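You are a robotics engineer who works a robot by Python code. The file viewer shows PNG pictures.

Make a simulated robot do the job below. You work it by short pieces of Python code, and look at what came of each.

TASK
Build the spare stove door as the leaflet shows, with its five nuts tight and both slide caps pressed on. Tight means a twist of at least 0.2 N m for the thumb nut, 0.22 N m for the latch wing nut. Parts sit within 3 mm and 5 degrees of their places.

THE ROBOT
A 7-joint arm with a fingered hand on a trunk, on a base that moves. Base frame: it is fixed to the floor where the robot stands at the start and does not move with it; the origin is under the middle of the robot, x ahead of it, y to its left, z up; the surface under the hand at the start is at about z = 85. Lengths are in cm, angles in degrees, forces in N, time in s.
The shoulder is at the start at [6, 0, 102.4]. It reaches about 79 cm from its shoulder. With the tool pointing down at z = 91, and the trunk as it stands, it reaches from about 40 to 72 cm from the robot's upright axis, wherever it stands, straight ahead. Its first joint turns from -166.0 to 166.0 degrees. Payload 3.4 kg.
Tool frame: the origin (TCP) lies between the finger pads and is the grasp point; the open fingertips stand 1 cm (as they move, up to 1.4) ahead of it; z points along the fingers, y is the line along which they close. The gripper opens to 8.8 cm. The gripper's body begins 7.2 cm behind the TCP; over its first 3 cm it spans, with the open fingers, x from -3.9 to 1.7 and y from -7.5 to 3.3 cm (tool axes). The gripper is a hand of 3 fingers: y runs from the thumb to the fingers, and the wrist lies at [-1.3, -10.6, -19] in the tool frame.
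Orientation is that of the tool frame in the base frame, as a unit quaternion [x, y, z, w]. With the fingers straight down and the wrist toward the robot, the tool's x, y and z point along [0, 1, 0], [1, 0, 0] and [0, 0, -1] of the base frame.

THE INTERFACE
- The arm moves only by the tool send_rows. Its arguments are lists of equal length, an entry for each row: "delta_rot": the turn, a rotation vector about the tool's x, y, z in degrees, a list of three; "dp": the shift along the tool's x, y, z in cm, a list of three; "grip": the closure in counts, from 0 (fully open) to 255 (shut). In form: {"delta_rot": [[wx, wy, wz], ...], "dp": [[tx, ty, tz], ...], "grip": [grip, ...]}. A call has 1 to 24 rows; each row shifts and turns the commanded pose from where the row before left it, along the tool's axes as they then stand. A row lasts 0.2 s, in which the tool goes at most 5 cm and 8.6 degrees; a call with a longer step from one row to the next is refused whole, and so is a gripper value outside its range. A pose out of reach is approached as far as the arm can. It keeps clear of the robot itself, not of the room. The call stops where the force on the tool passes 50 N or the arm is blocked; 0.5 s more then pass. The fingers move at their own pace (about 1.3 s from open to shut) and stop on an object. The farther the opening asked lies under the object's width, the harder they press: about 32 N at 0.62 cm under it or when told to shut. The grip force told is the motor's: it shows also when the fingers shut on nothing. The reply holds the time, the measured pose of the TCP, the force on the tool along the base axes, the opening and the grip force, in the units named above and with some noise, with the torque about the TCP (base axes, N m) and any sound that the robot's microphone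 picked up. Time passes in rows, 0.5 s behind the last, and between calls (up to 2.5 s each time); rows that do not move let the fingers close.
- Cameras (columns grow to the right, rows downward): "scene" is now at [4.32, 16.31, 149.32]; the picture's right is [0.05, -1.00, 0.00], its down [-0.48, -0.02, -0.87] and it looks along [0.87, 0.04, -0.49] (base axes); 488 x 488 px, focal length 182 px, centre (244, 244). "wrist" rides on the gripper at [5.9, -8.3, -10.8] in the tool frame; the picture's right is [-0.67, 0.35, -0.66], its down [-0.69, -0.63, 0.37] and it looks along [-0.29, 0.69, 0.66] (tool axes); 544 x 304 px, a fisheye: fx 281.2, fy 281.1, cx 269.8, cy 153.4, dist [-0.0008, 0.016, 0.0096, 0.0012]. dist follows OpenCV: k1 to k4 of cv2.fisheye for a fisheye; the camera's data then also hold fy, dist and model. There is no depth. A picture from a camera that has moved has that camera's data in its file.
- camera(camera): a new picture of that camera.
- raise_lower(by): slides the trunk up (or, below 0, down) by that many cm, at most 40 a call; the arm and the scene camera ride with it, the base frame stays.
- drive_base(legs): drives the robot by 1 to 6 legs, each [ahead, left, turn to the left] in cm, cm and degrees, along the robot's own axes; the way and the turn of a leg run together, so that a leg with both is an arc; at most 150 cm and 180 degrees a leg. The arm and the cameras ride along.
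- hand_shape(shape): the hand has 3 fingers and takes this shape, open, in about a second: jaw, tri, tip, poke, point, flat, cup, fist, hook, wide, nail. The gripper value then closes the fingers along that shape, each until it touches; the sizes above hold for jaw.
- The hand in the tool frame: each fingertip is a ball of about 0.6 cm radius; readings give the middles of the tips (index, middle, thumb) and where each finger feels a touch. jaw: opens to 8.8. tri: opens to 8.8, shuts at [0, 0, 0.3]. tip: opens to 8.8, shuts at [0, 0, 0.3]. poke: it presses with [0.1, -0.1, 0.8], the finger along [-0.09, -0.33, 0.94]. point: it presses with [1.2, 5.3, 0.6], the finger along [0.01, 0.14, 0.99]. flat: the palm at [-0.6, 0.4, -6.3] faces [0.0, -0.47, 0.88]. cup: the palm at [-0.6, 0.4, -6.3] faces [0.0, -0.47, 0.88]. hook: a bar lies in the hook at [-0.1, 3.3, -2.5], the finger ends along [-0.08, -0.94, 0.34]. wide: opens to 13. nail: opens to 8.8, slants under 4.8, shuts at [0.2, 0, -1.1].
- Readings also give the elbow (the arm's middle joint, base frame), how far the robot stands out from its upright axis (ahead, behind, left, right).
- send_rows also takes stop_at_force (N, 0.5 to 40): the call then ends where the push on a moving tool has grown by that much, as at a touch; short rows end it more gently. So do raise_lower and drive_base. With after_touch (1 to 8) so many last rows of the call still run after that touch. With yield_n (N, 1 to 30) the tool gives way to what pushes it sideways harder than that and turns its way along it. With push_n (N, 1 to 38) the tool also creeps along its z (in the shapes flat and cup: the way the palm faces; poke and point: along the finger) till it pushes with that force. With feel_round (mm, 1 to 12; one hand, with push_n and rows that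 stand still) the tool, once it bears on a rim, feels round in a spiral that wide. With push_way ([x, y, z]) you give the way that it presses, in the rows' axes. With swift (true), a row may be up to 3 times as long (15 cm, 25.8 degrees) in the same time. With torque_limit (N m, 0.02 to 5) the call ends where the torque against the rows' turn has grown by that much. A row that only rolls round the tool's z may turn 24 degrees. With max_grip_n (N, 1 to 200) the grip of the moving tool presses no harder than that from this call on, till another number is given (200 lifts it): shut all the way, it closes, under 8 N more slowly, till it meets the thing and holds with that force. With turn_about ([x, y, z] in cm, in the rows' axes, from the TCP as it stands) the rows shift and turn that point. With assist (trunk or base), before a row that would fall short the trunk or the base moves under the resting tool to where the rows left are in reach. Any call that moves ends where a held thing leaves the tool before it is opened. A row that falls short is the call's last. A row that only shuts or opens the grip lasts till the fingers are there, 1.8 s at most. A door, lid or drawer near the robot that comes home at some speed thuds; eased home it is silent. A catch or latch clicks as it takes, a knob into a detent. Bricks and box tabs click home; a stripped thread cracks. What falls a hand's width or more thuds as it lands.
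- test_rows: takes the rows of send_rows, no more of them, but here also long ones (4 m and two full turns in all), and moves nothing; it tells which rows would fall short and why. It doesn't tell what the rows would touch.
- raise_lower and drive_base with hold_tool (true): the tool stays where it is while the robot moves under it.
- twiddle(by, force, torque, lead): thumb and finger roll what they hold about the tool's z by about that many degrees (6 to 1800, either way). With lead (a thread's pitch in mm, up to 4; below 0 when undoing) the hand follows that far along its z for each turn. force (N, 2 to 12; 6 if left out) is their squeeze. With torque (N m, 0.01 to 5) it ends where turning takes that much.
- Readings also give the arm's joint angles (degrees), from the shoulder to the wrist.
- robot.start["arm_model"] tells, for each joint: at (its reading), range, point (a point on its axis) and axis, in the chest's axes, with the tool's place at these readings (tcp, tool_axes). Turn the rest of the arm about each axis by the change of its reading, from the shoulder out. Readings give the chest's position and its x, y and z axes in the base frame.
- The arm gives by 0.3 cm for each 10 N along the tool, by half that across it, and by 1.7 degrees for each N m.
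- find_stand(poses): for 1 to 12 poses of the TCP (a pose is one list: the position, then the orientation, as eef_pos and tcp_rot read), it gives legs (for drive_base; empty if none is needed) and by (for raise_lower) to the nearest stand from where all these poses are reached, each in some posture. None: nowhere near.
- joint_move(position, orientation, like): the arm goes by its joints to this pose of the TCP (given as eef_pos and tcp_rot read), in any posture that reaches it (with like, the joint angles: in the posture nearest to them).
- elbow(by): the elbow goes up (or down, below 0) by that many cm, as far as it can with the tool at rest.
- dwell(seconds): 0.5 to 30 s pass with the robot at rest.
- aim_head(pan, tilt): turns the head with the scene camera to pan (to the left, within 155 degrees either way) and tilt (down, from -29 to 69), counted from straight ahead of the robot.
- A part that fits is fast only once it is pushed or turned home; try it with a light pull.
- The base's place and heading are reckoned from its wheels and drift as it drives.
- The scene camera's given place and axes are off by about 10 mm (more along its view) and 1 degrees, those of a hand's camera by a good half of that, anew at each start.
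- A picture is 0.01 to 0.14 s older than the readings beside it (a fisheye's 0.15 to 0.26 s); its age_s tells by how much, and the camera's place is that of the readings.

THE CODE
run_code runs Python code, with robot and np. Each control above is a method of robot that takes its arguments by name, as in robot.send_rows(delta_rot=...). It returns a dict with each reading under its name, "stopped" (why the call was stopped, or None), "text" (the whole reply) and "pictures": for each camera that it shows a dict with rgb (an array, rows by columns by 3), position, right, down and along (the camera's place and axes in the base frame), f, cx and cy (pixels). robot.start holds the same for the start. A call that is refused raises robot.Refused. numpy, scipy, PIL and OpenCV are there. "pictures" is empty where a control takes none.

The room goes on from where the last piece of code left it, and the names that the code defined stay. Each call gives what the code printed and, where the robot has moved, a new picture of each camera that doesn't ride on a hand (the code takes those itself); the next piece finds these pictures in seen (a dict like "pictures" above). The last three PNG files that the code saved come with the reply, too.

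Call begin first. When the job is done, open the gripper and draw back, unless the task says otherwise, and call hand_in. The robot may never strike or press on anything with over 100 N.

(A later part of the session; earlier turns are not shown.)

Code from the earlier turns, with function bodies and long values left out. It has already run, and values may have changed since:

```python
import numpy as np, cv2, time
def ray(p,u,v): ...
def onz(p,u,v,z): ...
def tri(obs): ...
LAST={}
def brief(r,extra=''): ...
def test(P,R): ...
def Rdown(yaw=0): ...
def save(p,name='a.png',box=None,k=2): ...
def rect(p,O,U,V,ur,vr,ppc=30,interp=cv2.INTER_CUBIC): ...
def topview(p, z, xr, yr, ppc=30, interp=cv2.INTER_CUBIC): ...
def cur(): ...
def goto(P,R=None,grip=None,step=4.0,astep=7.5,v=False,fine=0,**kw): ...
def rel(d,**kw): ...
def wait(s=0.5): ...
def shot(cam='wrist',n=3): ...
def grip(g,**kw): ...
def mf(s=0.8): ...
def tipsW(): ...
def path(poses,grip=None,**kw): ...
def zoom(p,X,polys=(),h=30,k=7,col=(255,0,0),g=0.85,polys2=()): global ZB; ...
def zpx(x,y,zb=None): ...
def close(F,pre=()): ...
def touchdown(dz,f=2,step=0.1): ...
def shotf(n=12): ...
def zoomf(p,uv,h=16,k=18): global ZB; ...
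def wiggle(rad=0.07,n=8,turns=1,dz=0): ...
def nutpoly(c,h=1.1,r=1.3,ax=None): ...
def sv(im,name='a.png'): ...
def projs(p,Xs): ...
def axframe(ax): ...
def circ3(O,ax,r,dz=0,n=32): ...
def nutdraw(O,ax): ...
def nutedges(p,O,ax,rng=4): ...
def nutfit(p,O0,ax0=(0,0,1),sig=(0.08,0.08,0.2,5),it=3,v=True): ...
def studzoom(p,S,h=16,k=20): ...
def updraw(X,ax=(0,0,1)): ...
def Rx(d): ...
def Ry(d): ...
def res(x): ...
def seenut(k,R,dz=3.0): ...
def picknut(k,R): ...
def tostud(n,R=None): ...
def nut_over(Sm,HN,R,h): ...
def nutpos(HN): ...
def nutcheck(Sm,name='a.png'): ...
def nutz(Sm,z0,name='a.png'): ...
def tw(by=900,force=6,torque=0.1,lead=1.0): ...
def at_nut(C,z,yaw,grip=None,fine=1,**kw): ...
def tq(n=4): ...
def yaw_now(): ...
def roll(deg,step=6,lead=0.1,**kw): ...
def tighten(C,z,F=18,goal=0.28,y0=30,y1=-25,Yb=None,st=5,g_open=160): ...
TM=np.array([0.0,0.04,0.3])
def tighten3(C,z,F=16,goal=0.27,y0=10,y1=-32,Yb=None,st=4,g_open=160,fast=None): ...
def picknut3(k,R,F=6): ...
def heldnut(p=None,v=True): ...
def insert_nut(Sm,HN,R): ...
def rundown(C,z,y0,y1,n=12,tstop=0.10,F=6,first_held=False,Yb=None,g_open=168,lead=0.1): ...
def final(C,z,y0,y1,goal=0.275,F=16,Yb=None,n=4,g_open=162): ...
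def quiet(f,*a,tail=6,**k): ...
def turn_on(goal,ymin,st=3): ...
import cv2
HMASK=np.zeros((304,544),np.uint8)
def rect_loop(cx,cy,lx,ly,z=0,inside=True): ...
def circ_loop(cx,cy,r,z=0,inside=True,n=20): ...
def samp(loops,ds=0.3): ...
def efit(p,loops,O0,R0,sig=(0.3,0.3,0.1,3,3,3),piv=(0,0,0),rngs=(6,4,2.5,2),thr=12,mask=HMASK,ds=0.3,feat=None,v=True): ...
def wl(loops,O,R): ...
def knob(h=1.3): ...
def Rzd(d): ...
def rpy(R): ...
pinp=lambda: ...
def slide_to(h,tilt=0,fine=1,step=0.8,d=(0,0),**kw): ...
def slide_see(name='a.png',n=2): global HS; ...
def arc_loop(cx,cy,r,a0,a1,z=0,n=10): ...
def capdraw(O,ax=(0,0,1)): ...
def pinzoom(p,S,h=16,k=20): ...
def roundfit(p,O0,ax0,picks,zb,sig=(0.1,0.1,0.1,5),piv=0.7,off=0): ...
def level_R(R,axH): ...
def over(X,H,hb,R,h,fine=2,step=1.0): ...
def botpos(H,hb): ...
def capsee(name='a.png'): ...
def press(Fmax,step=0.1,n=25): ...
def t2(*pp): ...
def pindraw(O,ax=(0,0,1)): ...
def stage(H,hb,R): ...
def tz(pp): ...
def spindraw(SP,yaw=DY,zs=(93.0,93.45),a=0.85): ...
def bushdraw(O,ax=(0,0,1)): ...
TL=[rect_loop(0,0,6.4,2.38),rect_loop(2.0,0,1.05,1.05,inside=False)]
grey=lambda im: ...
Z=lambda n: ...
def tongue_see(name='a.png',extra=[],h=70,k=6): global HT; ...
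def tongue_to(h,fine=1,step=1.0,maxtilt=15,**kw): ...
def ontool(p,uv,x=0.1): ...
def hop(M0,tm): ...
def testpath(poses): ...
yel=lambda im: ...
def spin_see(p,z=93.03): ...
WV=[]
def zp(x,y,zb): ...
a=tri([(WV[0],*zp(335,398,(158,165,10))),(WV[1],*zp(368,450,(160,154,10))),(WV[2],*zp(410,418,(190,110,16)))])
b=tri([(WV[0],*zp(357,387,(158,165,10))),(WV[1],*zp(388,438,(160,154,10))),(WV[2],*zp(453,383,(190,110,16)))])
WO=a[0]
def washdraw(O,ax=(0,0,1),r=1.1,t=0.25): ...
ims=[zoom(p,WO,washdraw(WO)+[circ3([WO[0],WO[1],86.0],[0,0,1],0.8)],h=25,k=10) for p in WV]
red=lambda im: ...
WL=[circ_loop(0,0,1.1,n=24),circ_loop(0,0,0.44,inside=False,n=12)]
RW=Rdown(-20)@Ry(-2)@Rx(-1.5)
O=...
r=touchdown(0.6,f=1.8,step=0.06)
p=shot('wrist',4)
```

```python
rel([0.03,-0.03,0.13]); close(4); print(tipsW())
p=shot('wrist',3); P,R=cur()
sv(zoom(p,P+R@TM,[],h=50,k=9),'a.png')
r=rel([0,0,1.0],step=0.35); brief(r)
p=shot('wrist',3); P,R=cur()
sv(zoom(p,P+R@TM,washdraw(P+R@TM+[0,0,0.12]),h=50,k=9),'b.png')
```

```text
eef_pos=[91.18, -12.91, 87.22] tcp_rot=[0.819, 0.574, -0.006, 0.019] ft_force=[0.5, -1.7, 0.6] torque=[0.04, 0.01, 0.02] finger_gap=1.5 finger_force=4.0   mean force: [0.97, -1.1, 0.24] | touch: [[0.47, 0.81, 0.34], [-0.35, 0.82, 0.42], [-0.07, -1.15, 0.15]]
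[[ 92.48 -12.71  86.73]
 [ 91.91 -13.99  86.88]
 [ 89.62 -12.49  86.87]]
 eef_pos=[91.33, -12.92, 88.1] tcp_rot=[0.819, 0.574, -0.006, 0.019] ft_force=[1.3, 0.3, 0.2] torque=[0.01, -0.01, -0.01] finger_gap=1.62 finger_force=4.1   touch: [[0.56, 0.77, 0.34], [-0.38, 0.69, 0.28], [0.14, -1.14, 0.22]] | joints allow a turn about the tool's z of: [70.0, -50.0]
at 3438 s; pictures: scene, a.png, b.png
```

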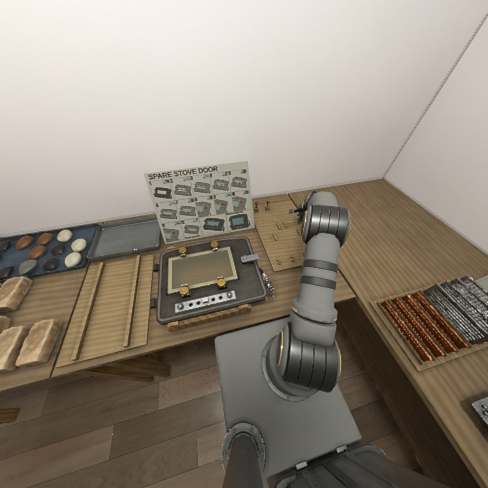

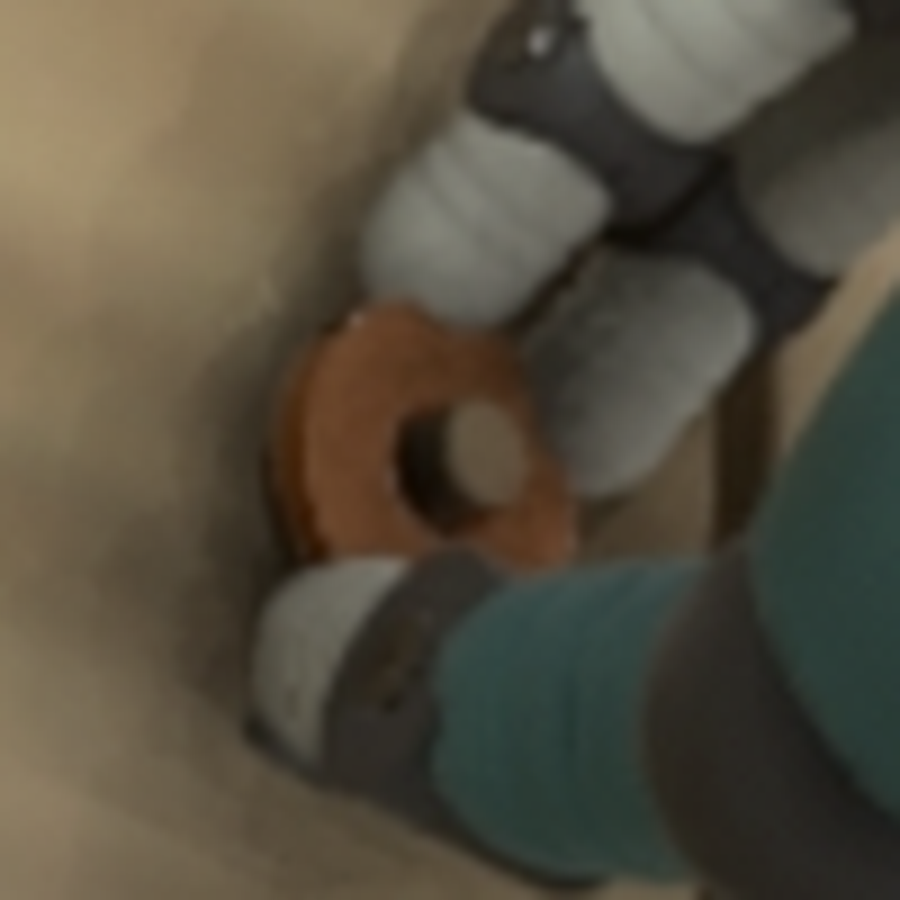

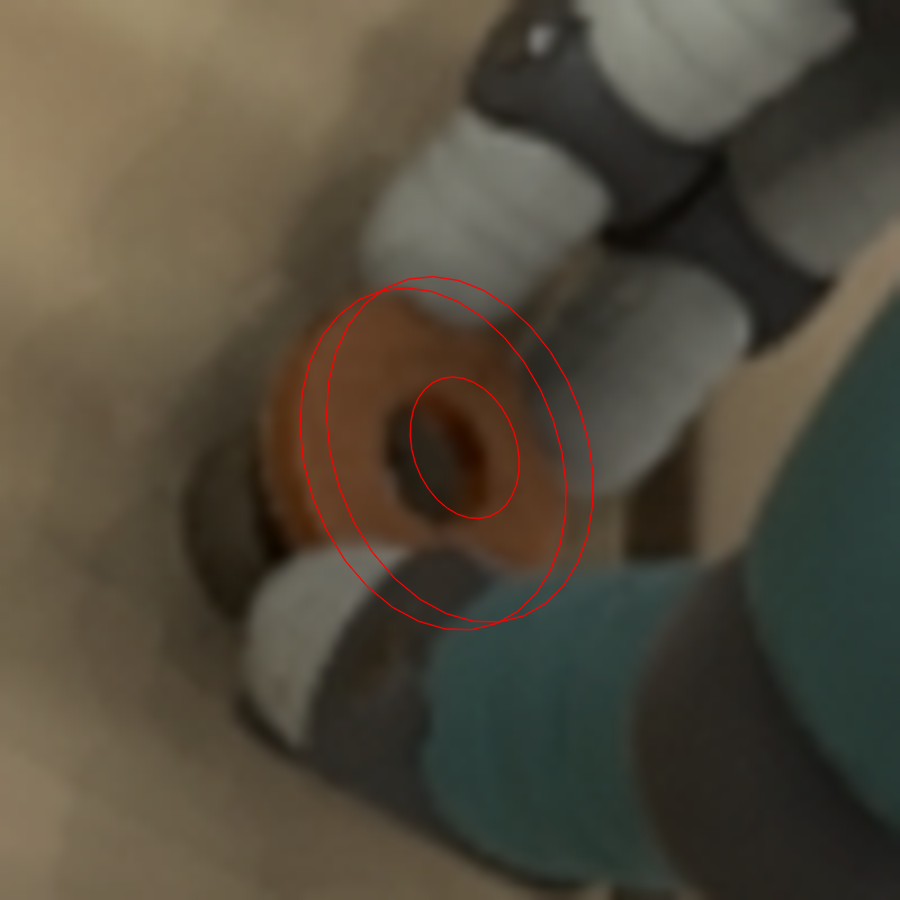

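```python
def on_tool_z(p,u,v,zt):
    P,R=p['P'],p['R']; c=R.T@(p['position']-P); d=R.T@ray(p,u,v); return c+d*(zt-c[2])/d[2]
for zt in (0.1,0.16,0.25,0.35): print(on_tool_z(p,*zpx(437,458),zt).round(2))
T_=[]
for i in range(5): wait(0.5); T_.append(LAST['touch'])
T_=np.array(T_); print(T_.mean(0).round(2), LAST['finger_gap'])
rel([0,0,3],step=1.5)
RW2=Rdown(55)@Ry(-2)@Rx(-1.5)
r=path([(np.array([84,-5,96.]),Rdown(5)),(np.array([76,10,98.5]),Rdown(35))]); brief(r)
r=goto(np.array([69.78,18.78,97.3])-RW2@np.array([0.1,-0.13,0.4]),RW2,step=2,fine=2); brief(r); print(LAST['joint angles'])
p=shot('wrist',4); P,R=cur()
sv(zoom(p,P+R@TM+[0,0,-1.5],[],h=55,k=9),'a.png'); print(ZB)
sv(zoom(p,P+R@TM+[0,0,-1.5],spindraw(np.array([69.78,18.78,95.36]))[:2]+wl(TL,np.array([69.87,16.78,93.43]),Rzd(92.4)),h=55,k=9),'b.png')
```

```text
[ 0.18 -0.23  0.1 ]
[ 0.15 -0.18  0.16]
[ 0.1  -0.11  0.25]
[ 0.05 -0.04  0.35]
[[ 0.61  0.8   0.29]
 [-0.4   0.71  0.29]
 [ 0.1  -1.21  0.2 ]] 1.54
 eef_pos=[75.81, 10.16, 98.33] tcp_rot=[0.461, 0.888, -0.002, 0.003] ft_force=[-0.1, -0.4, -0.2] torque=[0.02, 0.0, -0.02] finger_gap=1.53 finger_force=4.3   touch: [[0.59, 0.82, 0.37], [-0.38, 0.69, 0.25], [0.1, -1.17, 0.19]] | joints allow a turn about the tool's z of: [30.0, -160.0]
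 eef_pos=[70.0, 18.89, 97.63] tcp_rot=[0.301, 0.954, 0.008, 0.021] ft_force=[0.8, 0.4, 0.9] torque=[0.02, 0.06, 0.0] finger_gap=1.53 finger_force=4.1   touch: [[0.59, 0.8, 0.35], [-0.36, 0.71, 0.29], [0.14, -1.26, 0.19]] | joints allow a turn about the tool's z of: [260.0, -170.0]
[51.5, -2.5, 40.0, 131.2, 54.8, 44.1, -102.7]
(np.int64(191), np.int64(155), 9)
at 3449 s; pictures: scene, a.png, b.png
```

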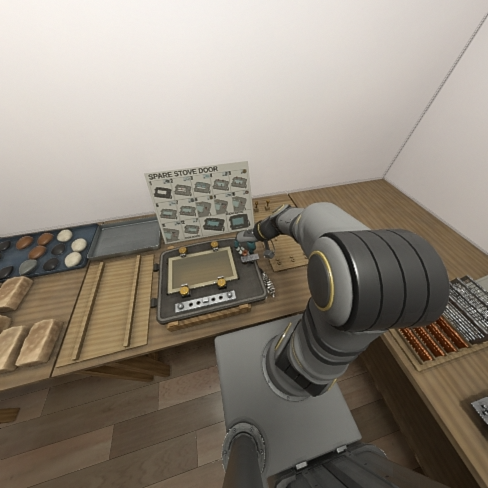

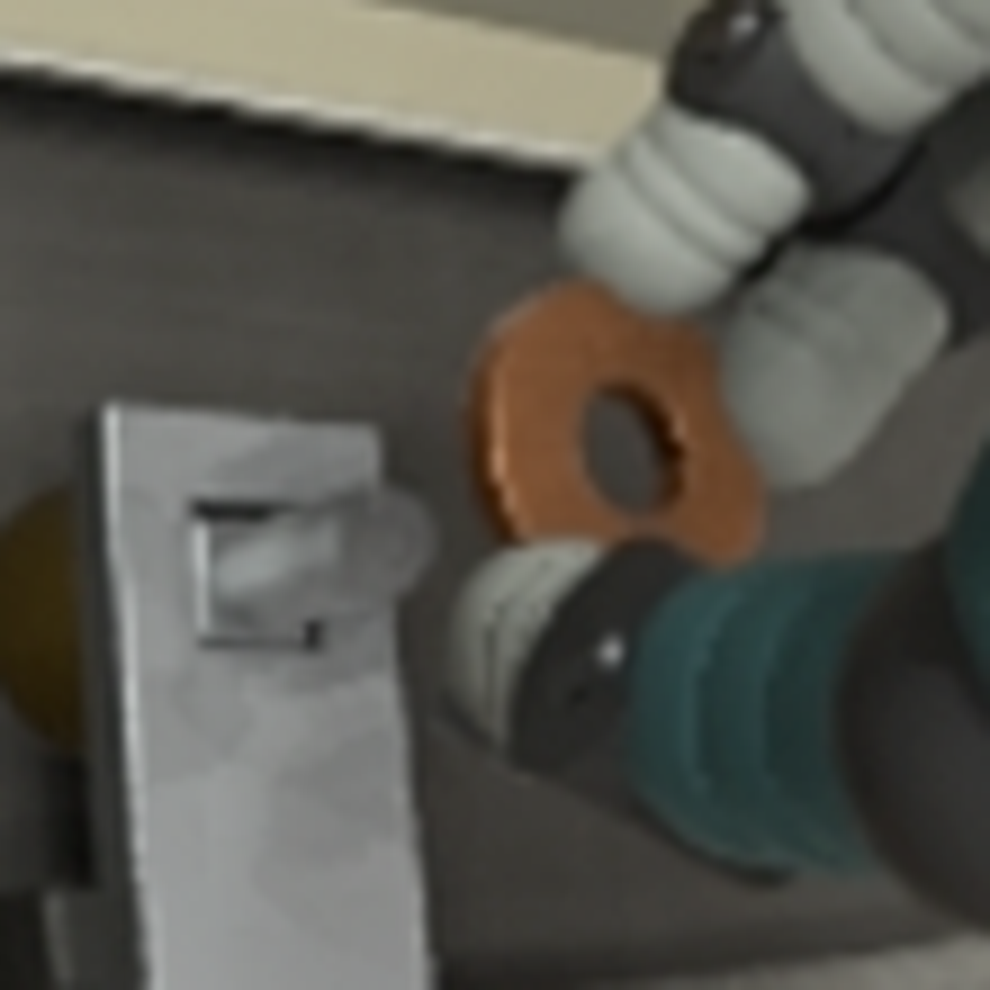

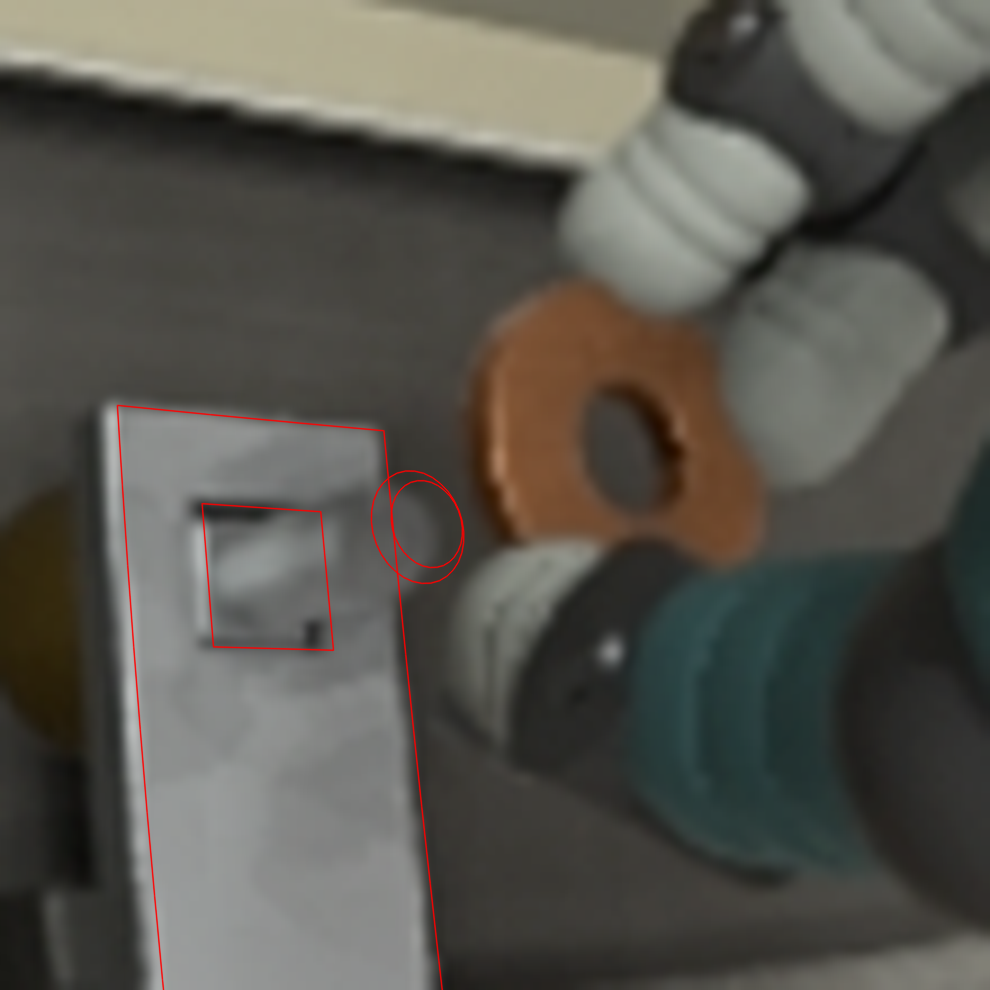

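```python
def tongue_fit(p,O0=(69.87,16.78,93.43),mask=HMASK):
    O1,R1=efit(p,TL,O0,Rzd(92.4),sig=(0.3,0.3,0.02,0.3,0.3,1),feat=grey,ds=0.15,mask=mask,rngs=(5,3,2),thr=8)
    return O1,R1,O1+R1@np.array([2,0,0])
O1,R1,hc=tongue_fit(p); print(O1.round(2),rpy(R1),hc.round(2))
zb=(191,155,9)
for z in (95.0,95.15,95.3): print(onz(p,*zpx(398,535,zb),z).round(2))
print(onz(p,*zpx(262,577,zb),93.45).round(2))
hw=on_tool_z(p,*zpx(634,450,zb),0.17); print(hw)
O,R_=efit(p,[circ_loop(0,0,1.08,n=24),circ_loop(0,0,0.43,inside=False,n=12)],p['P']+p['R']@hw,np.eye(3),sig=(0.15,0.15,0.08,6,6,0.1),feat=lambda im: im[...,0]*1.5-im[...,2]*1.0,ds=0.08,mask=None,rngs=(3,2),thr=10); print(O.round(2),rpy(R_),(p['R'].T@(O-p['P'])).round(2))
sv(zoom(p,O,washdraw(O,R_[:,2],1.08),h=30,k=14),'a.png')
```

```text
efit d [ 0.    0.12  0.01 -0.56 -0.1  -0.  ] n 110 of 140 med 0.03 mad 0.14
[69.75 16.78 93.44] [-0.56 -0.1  92.4 ] [69.67 18.78 93.44]
[69.81 18.78 95.  ]
[69.69 18.74 95.15]
[69.58 18.7  95.3 ]
[69.72 18.77 93.45]
[ 0.144 -0.185  0.17 ]
efit d [-0.05  0.01 -0.02 -6.91 -1.18 -0.  ] n 78 of 96 med 0.06 mad 0.4
[69.66 18.77 97.51] [-6.92 -1.18  0.07] [ 0.19 -0.21  0.19]
at 3449 s; pictures: a.png
```

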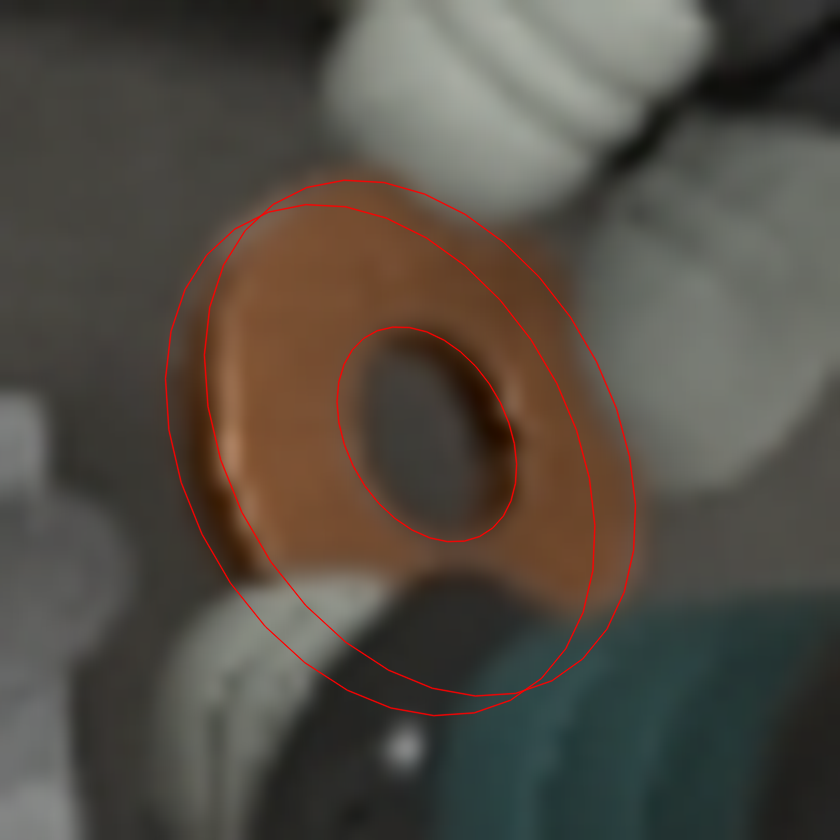

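```python
HWb=np.array([0.14,-0.16,0.42]); S_=np.array([69.69,18.76,95.15])
r=goto(S_+[0,0,0.3]-RW2@HWb,RW2,step=0.6,fine=2); print(mf(0.5))
p=shot('wrist',3); O1,R1,hc=tongue_fit(p); print(hc.round(2))
sv(zoom(p,S_,spindraw(S_)[:2],h=40,k=11),'a.png')
r=touchdown(0.7,f=1.5,step=0.08); brief(r); print(mf(0.5))
p=shot('wrist',3); sv(zoom(p,S_,[],h=40,k=11),'b.png')
```

```text
[-0.03  0.07 -0.13]
efit d [ 0.02  0.07  0.09 -0.23  0.02  0.1 ] n 84 of 140 med 0.07 mad 0.17
[69.71 18.8  93.51]
goto eef_pos=[70.03, 18.73, 95.56] tcp_rot=[0.301, 0.953, 0.008, 0.023] ft_force=[0.8, -0.9, 0.5] torque=[0.02, -0.01, 0.01] finger_gap=1.36 finger_force=2.7 STOP: stopped in row 5: the force on the tool changed by as much as was asked; the commanded pose now lies on the row's line, as far along as the tool got touch: [-, [-0.47, 0.68, 0.9], [0.09, -1.12, 0.29]] | joints allow a turn about the tool's z of: [260.0, -180.0] | stopped in row 5: the force on the tool changed by as much as was asked; the commanded pose now lies on the row's line, as far along as the tool got
 eef_pos=[70.03, 18.73, 95.56] tcp_rot=[0.301, 0.953, 0.008, 0.023] ft_force=[0.8, -0.9, 0.5] torque=[0.02, -0.01, 0.01] finger_gap=1.36 finger_force=2.7 STOP: stopped in row 5: the force on the tool changed by as much as was asked; the commanded pose now lies on the row's line, as far along as the tool got touch: [-, [-0.47, 0.68, 0.9], [0.09, -1.12, 0.29]] | joints allow a turn about the tool's z of: [260.0, -180.0] | stopped in row 5: the force on the tool changed by as much as was asked; the commanded pose now lies on the row's line, as far along as the tool got
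[ 0.07 -1.2   0.32]
at 3455 s; pictures: scene, a.png, b.png
```

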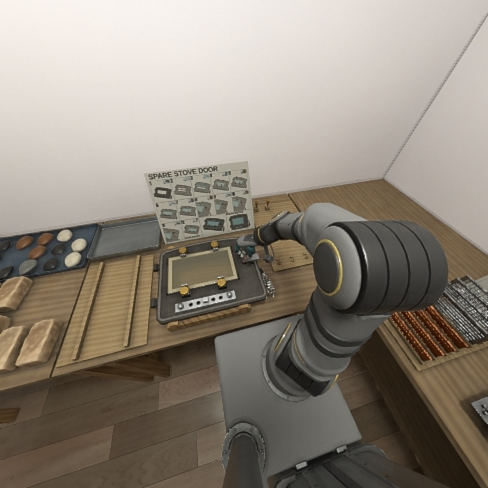

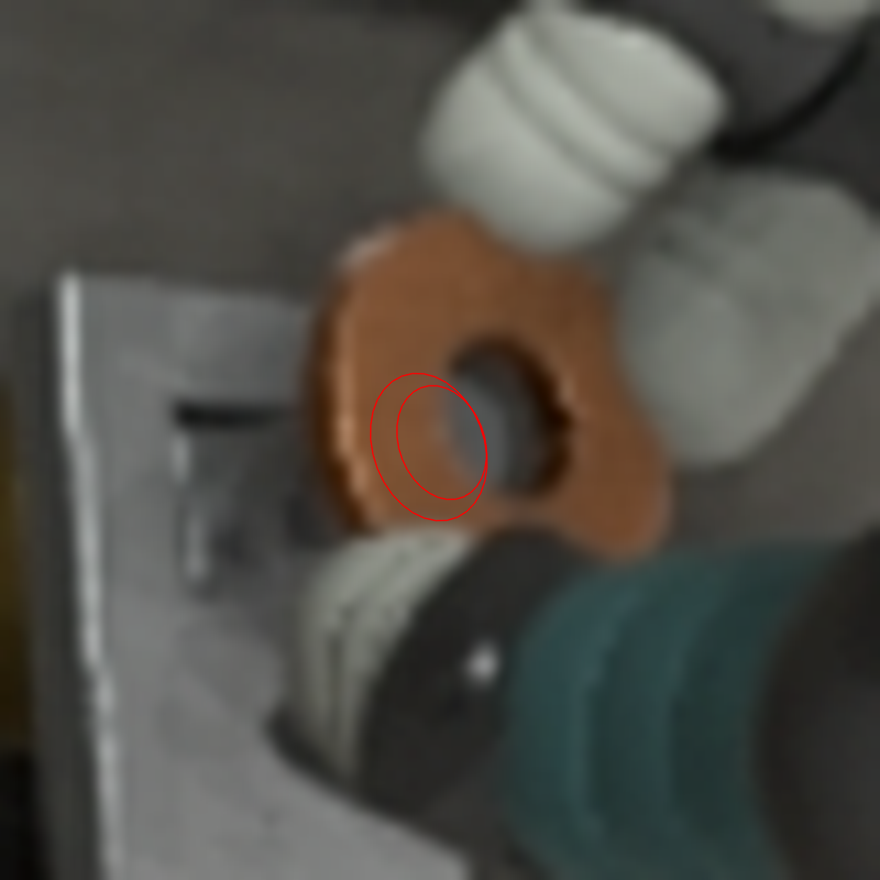

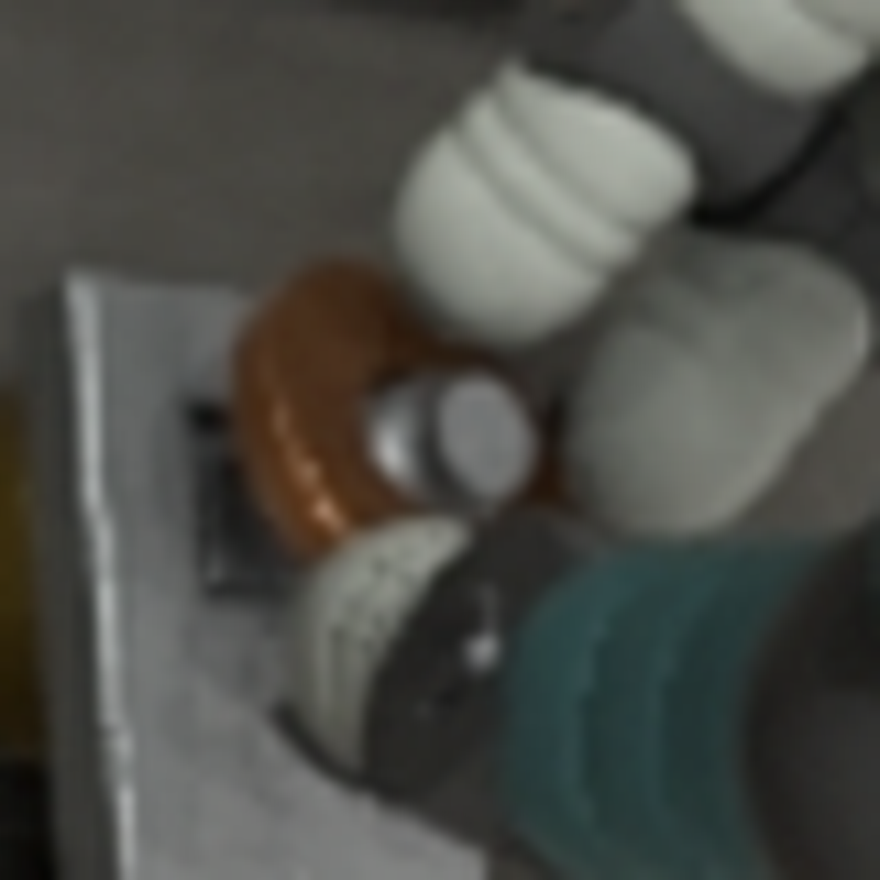

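```python
r=grip(165); brief(r); wait(0.5); r=rel([0,0,2.0],step=1.0)
r=goto([72.5,20.0,97.5],Rdown(60),step=1.5,fine=1)
p=shot('wrist',4); O1,R1,hc=tongue_fit(p); print(hc.round(2))
sv(zoom(p,hc,[],h=40,k=11),'a.png'); sv(zoom(p,hc,washdraw(hc+[0,0,0.25]),h=40,k=11),'b.png')
```

```text
eef_pos=[70.0, 18.78, 95.55] tcp_rot=[0.301, 0.954, 0.008, 0.02] ft_force=[-1.2, 0.1, -0.7] torque=[-0.01, -0.03, 0.01] finger_gap=2.96 finger_force=0.0   mean force: [0.01, -0.5, -0.04] | joints allow a turn about the tool's z of: [260.0, -180.0]
efit d [-0.02  0.09  0.01 -0.22 -0.04 -0.37] n 87 of 140 med 0.06 mad 0.14
[69.71 18.75 93.44]
at 3460 s; pictures: scene, a.png, b.png
```

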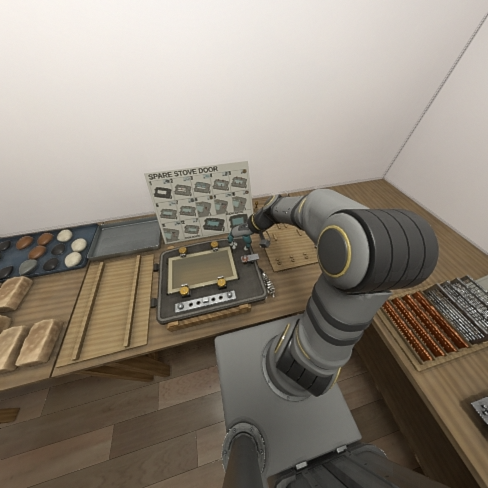

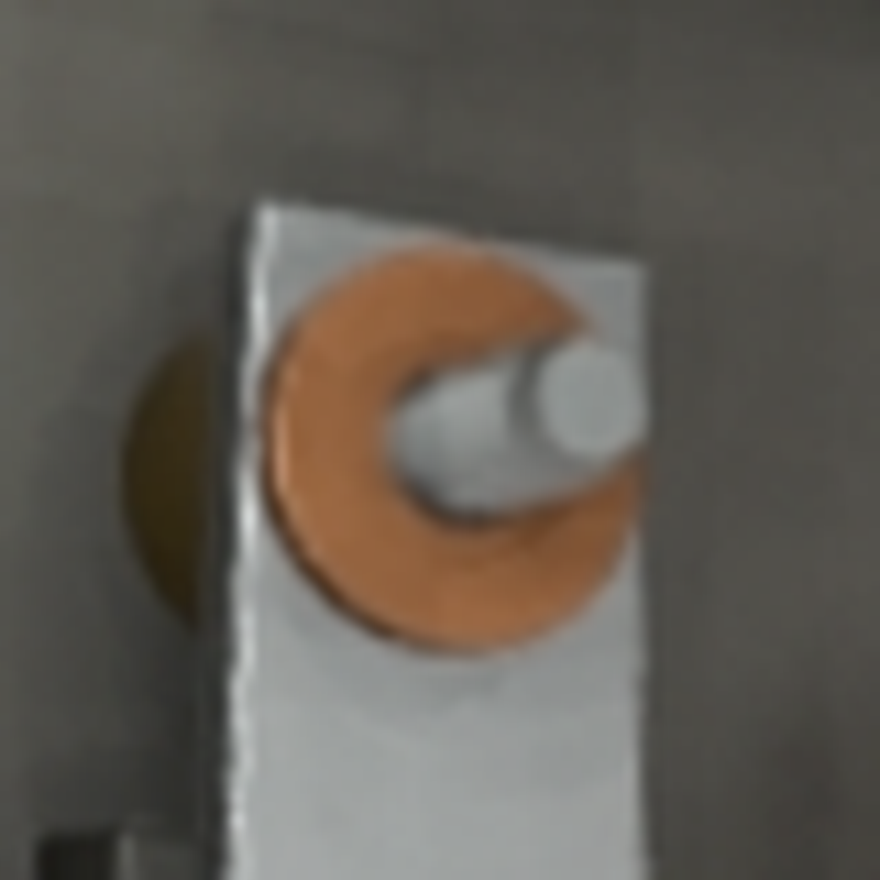

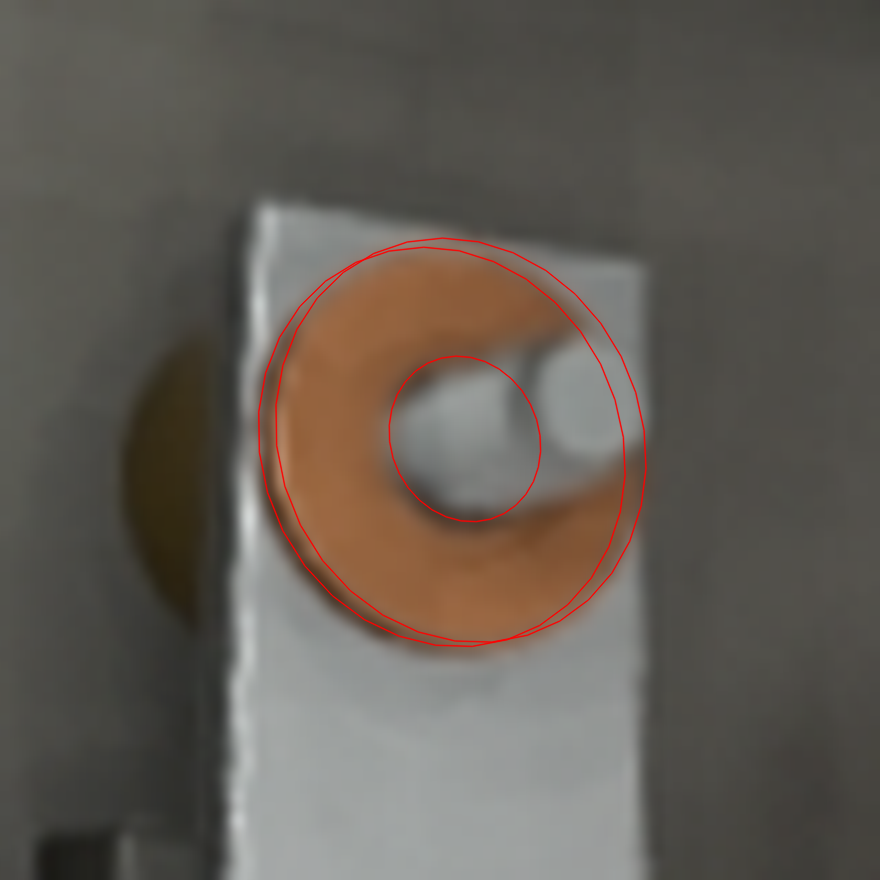

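```python
for z in (95.0,95.15,95.3): print(onz(p,*zpx(592,400),z).round(2))
r=goto([75,8,100],Rdown(30),step=3); 
NVW=[]
for P_,R_ in [([77,-15,93],Rdown(20)),([77.5,-17,92.5],Rdown(-25)),([73,-14.5,92],Rdown(-70)@Rx(-10))]:
    t=test(P_,R_); print(t[:80])
    if 'every row' in t:
        r=goto(P_,R_,step=3,fine=1); brief(r); p=shot('wrist',4); NVW.append(p)
ims=[]
for i,p in enumerate(NVW): ims.append(np.asarray(zoom(p,[75.5,-14,87.5],[],h=45,k=6))); print(ZB)
sv(np.hstack(ims),'a.png'); save(NVW[0],'b.png')
```

```text
[69.8  18.76 95.  ]
[69.73 18.73 95.15]
[69.65 18.69 95.3 ]
every row is in reach
fingertips at the last pose, as now bent (base frame): [[7
 eef_pos=[77.05, -15.07, 93.04] tcp_rot=[0.574, 0.819, 0.0, -0.003] ft_force=[-0.2, -0.4, -0.1] torque=[0.0, 0.03, 0.04] finger_gap=3.04 finger_force=0.0   joints allow a turn about the tool's z of: [180.0, -60.0]
every row is in reach
fingertips at the last pose, as now bent (base frame): [[7
 eef_pos=[77.52, -17.03, 92.66] tcp_rot=[0.843, 0.538, 0.0, 0.002] ft_force=[-0.2, 0.0, -0.2] torque=[0.0, -0.01, 0.01] finger_gap=3.04 finger_force=0.0   joints allow a turn about the tool's z of: [130.0, -90.0]
every row is in reach
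fingertips at the last pose, as now bent (base frame): [[7
 eef_pos=[73.09, -14.62, 92.16] tcp_rot=[0.98, 0.176, 0.014, 0.086] ft_force=[-0.4, 0.9, -0.1] torque=[0.03, -0.01, -0.02] finger_gap=3.04 finger_force=0.0   joints allow a turn about the tool's z of: [160.0, -20.0]
(np.int64(147), np.int64(175), 6)
(np.int64(129), np.int64(194), 6)
(np.int64(146), np.int64(154), 6)
at 3471 s; pictures: scene, a.png, b.png
```

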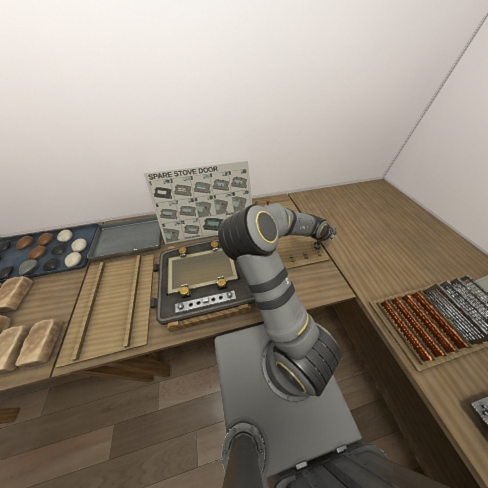

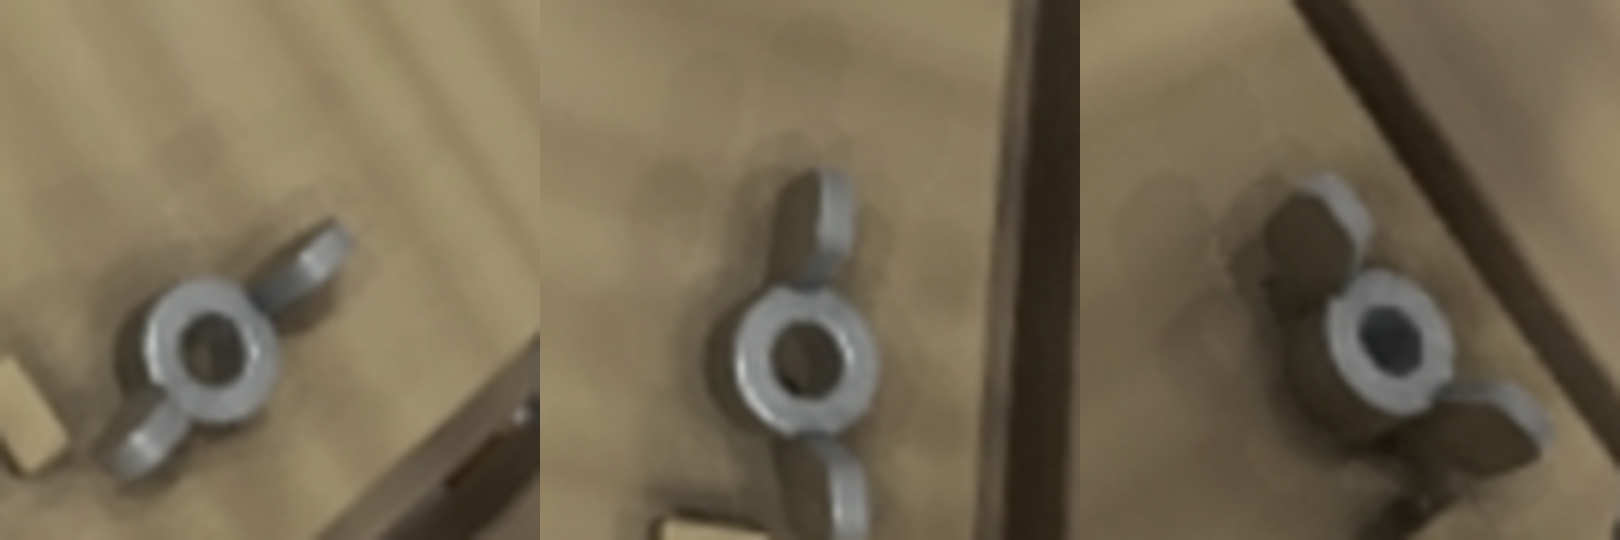

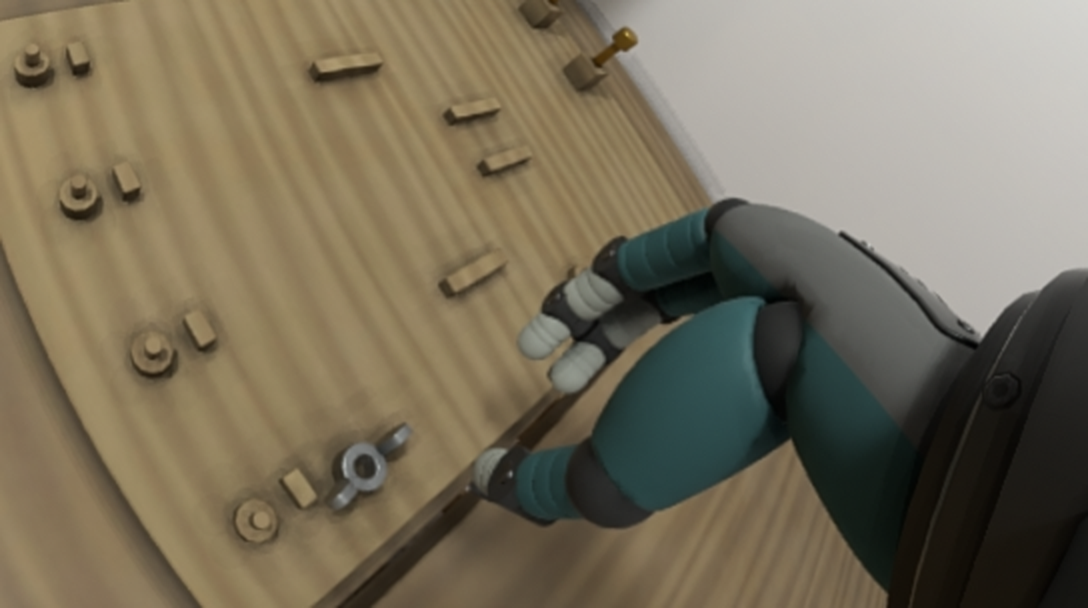

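```python
zbs=[(147,175,6),(129,194,6),(146,154,6)]
hub=tri([(NVW[i],*zp(x,y,zbs[i])) for i,(x,y) in enumerate([(213,350),(267,361),(311,342)])]); print(hub)
wa=tri([(NVW[i],*zp(x,y,zbs[i])) for i,(x,y) in enumerate([(343,228),(293,172),(237,180)])]); print(wa)
wb=tri([(NVW[0],*zp(122,470,zbs[0])),(NVW[2],*zp(467,438,zbs[2]))]); print(wb)
d=wa[0]-wb[0]; wy=np.degrees(np.arctan2(d[1],d[0])); print(wy,np.linalg.norm(d))
WN=hub[0]
# side view rectified on the wing plane
ex=np.array([np.cos(np.radians(wy)),np.sin(np.radians(wy)),0]); n=np.cross([0,0,1],ex)
im=rect(NVW[2],WN+0.2*n-3*ex+[0,0,1.8],ex,[0,0,-1],(0,6),(0,3.6),150,cv2.INTER_CUBIC); sv(im,'a.png')
sv(topview(NVW[1],WN[2],(WN[0]-4,WN[0]+3),(WN[1]-3,WN[1]+3),ppc=120),'b.png')
```

```text
(array([ 74.655, -14.365,  86.923]), [[-0.2, -0.4], [0.7, 0.3], [-0.3, 0.1]])
(array([ 76.498, -14.007,  87.771]), [[0.5, -0.3], [0.5, 0.5], [-0.4, 0.5]])
(array([ 72.773, -14.834,  87.624]), [[1.3, 0.0], [-0.1, 1.2]])
12.508213257504233 3.8186328661281537
at 3471 s; pictures: a.png, b.png
```

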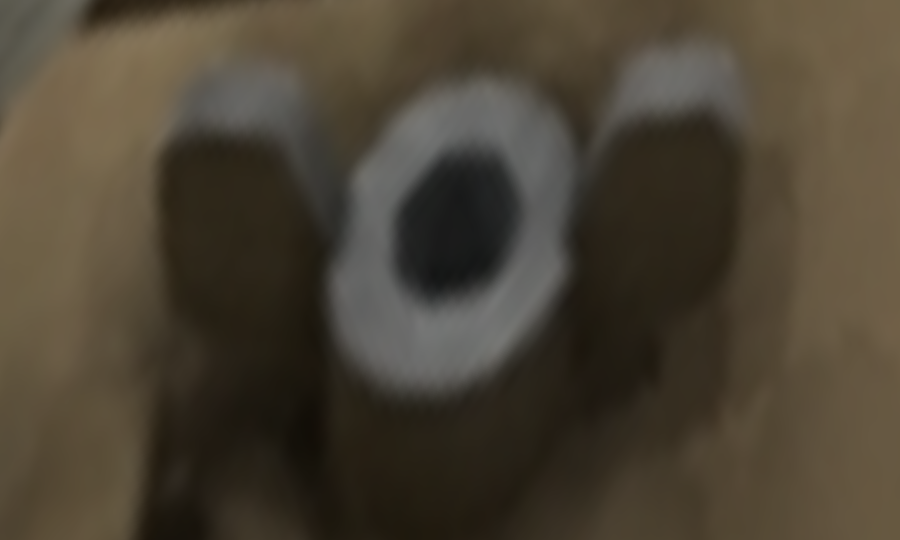

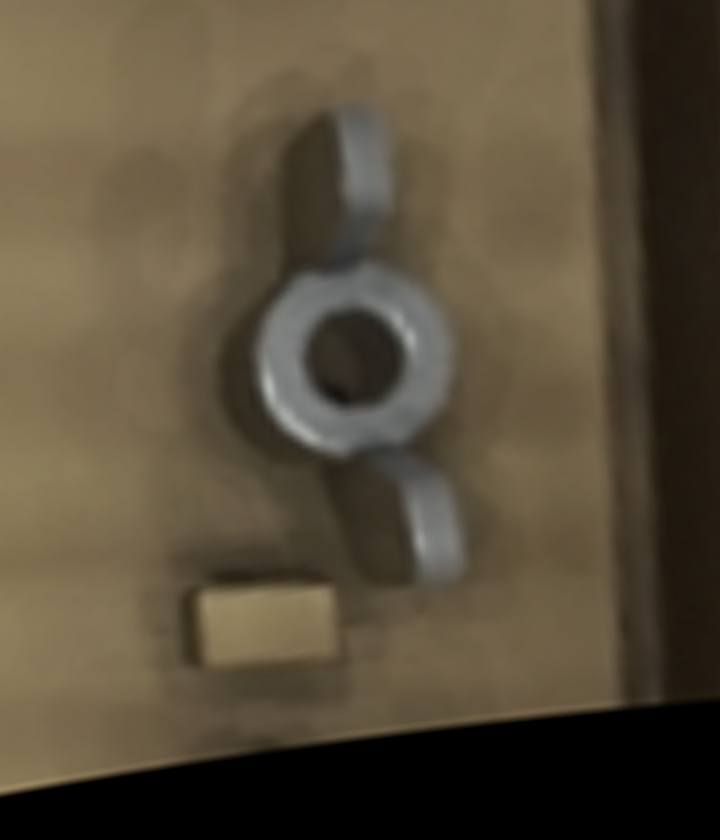

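```python
def wingloops(t=0.19):
    prof=np.array([[0.78,0.05],[1.1,0.75],[1.35,0.95],[1.8,0.95],[1.93,0.75],[1.88,0.0],[0.82,-0.7]])
    L=[]
    for s in (1,-1):
        for y in (t,-t): L.append(np.c_[s*prof[:,0],np.full(len(prof),y),prof[:,1]])
    return L
WGL=wingloops()
def wingdraw(O,R): return wl(WGL+[circ_loop(0,0,0.82),circ_loop(0,0,0.42),circ_loop(0,0,0.82,-1.0)],O,R)
HUBL=[circ_loop(0,0,0.82,n=24),circ_loop(0,0,0.42,inside=False,n=16)]
RG=Rdown(-77.5)
r=goto(np.array([WN[0],WN[1],89.0])-RG@TM,RG,step=1.5,fine=2); brief(r)
p=shot('wrist',4)
O,R_=efit(p,HUBL,[WN[0],WN[1],86.95],Rzd(12.5),sig=(0.3,0.3,0.03,0.5,0.5,0.1),feat=grey,ds=0.08,mask=HMASK,rngs=(4,3,2),thr=8); print(O.round(2))
sv(zoom(p,O,wingdraw(O,R_),h=50,k=9),'a.png')
```

```text
eef_pos=[74.69, -14.27, 89.31] tcp_rot=[0.994, 0.11, 0.002, 0.001] ft_force=[-0.1, 0.5, -0.3] torque=[0.02, 0.02, -0.01] finger_gap=3.04 finger_force=0.1   joints allow a turn about the tool's z of: [110.0, -180.0]
efit d [-0.01  0.02  0.   -0.09  0.01 -0.  ] n 36 of 80 med 0.04 mad 0.14
[ 74.64 -14.35  86.95]
at 3475 s; pictures: scene, a.png
```

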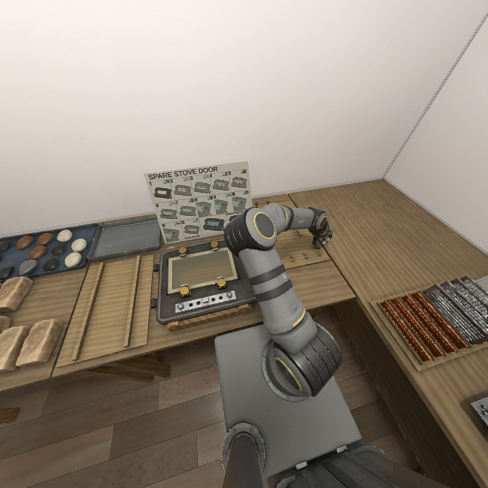

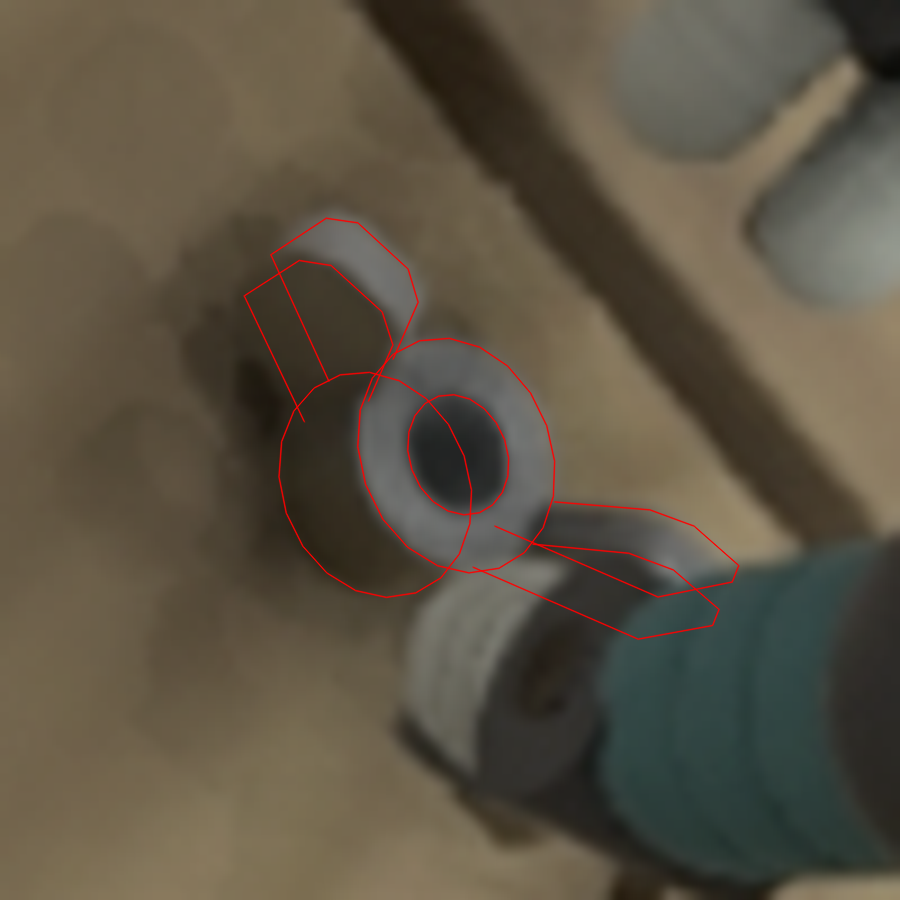

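```python
HC=np.array([0.08,-0.08,0.3])
r=goto(np.array([74.64,-14.35,87.0])-RG@HC,RG,step=0.7,fine=1)
r=touchdown(0.6,f=1.8,step=0.06); print(tipsW(),LAST['touch'], mf())
rel([0,0,0.08]); close(5); print(tipsW())
r=rel([0,0,1.5],step=0.5); brief(r)
def wing_see(name='a.png',extra=[],h=50,k=9,sig=(0.15,0.15,0.08,5,5,0.1),v=True):
    global HWN
    p=shot('wrist',3); P,R=cur()
    O,R_=efit(p,HUBL,P+R@HWN[0],R@HWN[1],sig=sig,feat=grey,ds=0.08,mask=None,rngs=(4,3,2),thr=8,v=v)
    HWN=(R.T@(O-P),R.T@R_); print(O.round(2),rpy(R_),HWN[0].round(2),LAST['finger_gap'],LAST.get('touch'))
    sv(zoom(p,O,wingdraw(O,R_)+extra,h=h,k=k),name); return p,O,R_
HWN=(np.array([0.08,-0.08,0.08]),RG.T@Rzd(12.5))
p,O,R_=wing_see()
```

```text
goto eef_pos=[74.59, -14.39, 86.85] tcp_rot=[0.994, 0.109, 0.0, -0.001] ft_force=[0.3, -0.1, 0.0] torque=[-0.01, -0.03, -0.02] finger_gap=3.05 finger_force=0.1 STOP: stopped in row 9: the force on the tool changed by as much as was asked; the commanded pose now lies on the row's line, as far along as the tool got touch: [-, [-1.09, 2.0, 1.08], [0.27, -2.5, 1.03]] | joints allow a turn about the tool's z of: [110.0, -180.0] | stopped in row 9: the force on the tool changed by as much as was asked; the commanded pose now lies on the row's line, as far along as the tool got
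[[ 75.68 -16.26  86.6 ]
 [ 74.3  -16.59  86.54]
 [ 74.08 -12.17  86.54]] [None, [-1.09, 2.0, 1.08], [0.27, -2.5, 1.03]] [-0.3  -0.16  1.17]
 eef_pos=[74.56, -14.42, 86.94] tcp_rot=[0.994, 0.109, 0.0, -0.001] ft_force=[0.9, -0.6, 0.0] torque=[0.04, -0.03, 0.06] finger_gap=0.69 finger_force=4.5   mean force: [-0.31, -0.07, 0.36] | touch: [[0.64, 0.6, 0.32], [-0.41, 0.48, 0.23], [0.13, -0.78, 0.25]]
[[ 75.5  -15.19  86.52]
 [ 74.07 -15.31  86.6 ]
 [ 74.15 -13.24  86.61]]
 eef_pos=[74.66, -14.41, 88.53] tcp_rot=[0.994, 0.109, 0.0, -0.001] ft_force=[-0.4, 0.0, -1.7] torque=[-0.02, 0.01, 0.01] finger_gap=0.75 finger_force=4.8   touch: [[0.6, 0.72, 0.41], [-0.39, 0.51, 0.28], [0.21, -0.75, 0.26]] | joints allow a turn about the tool's z of: [110.0, -180.0]
efit d [ 0.09 -0.18 -0.01 -2.2   1.   -0.  ] n 52 of 80 med 0.26 mad 0.29
[ 74.77 -14.44  88.36] [-2.07  1.07 12.46] [0.17 0.1  0.09] 0.75 [[0.6, 0.72, 0.41], [-0.39, 0.51, 0.28], [0.21, -0.75, 0.26]]
at 3485 s; pictures: scene, a.png
```

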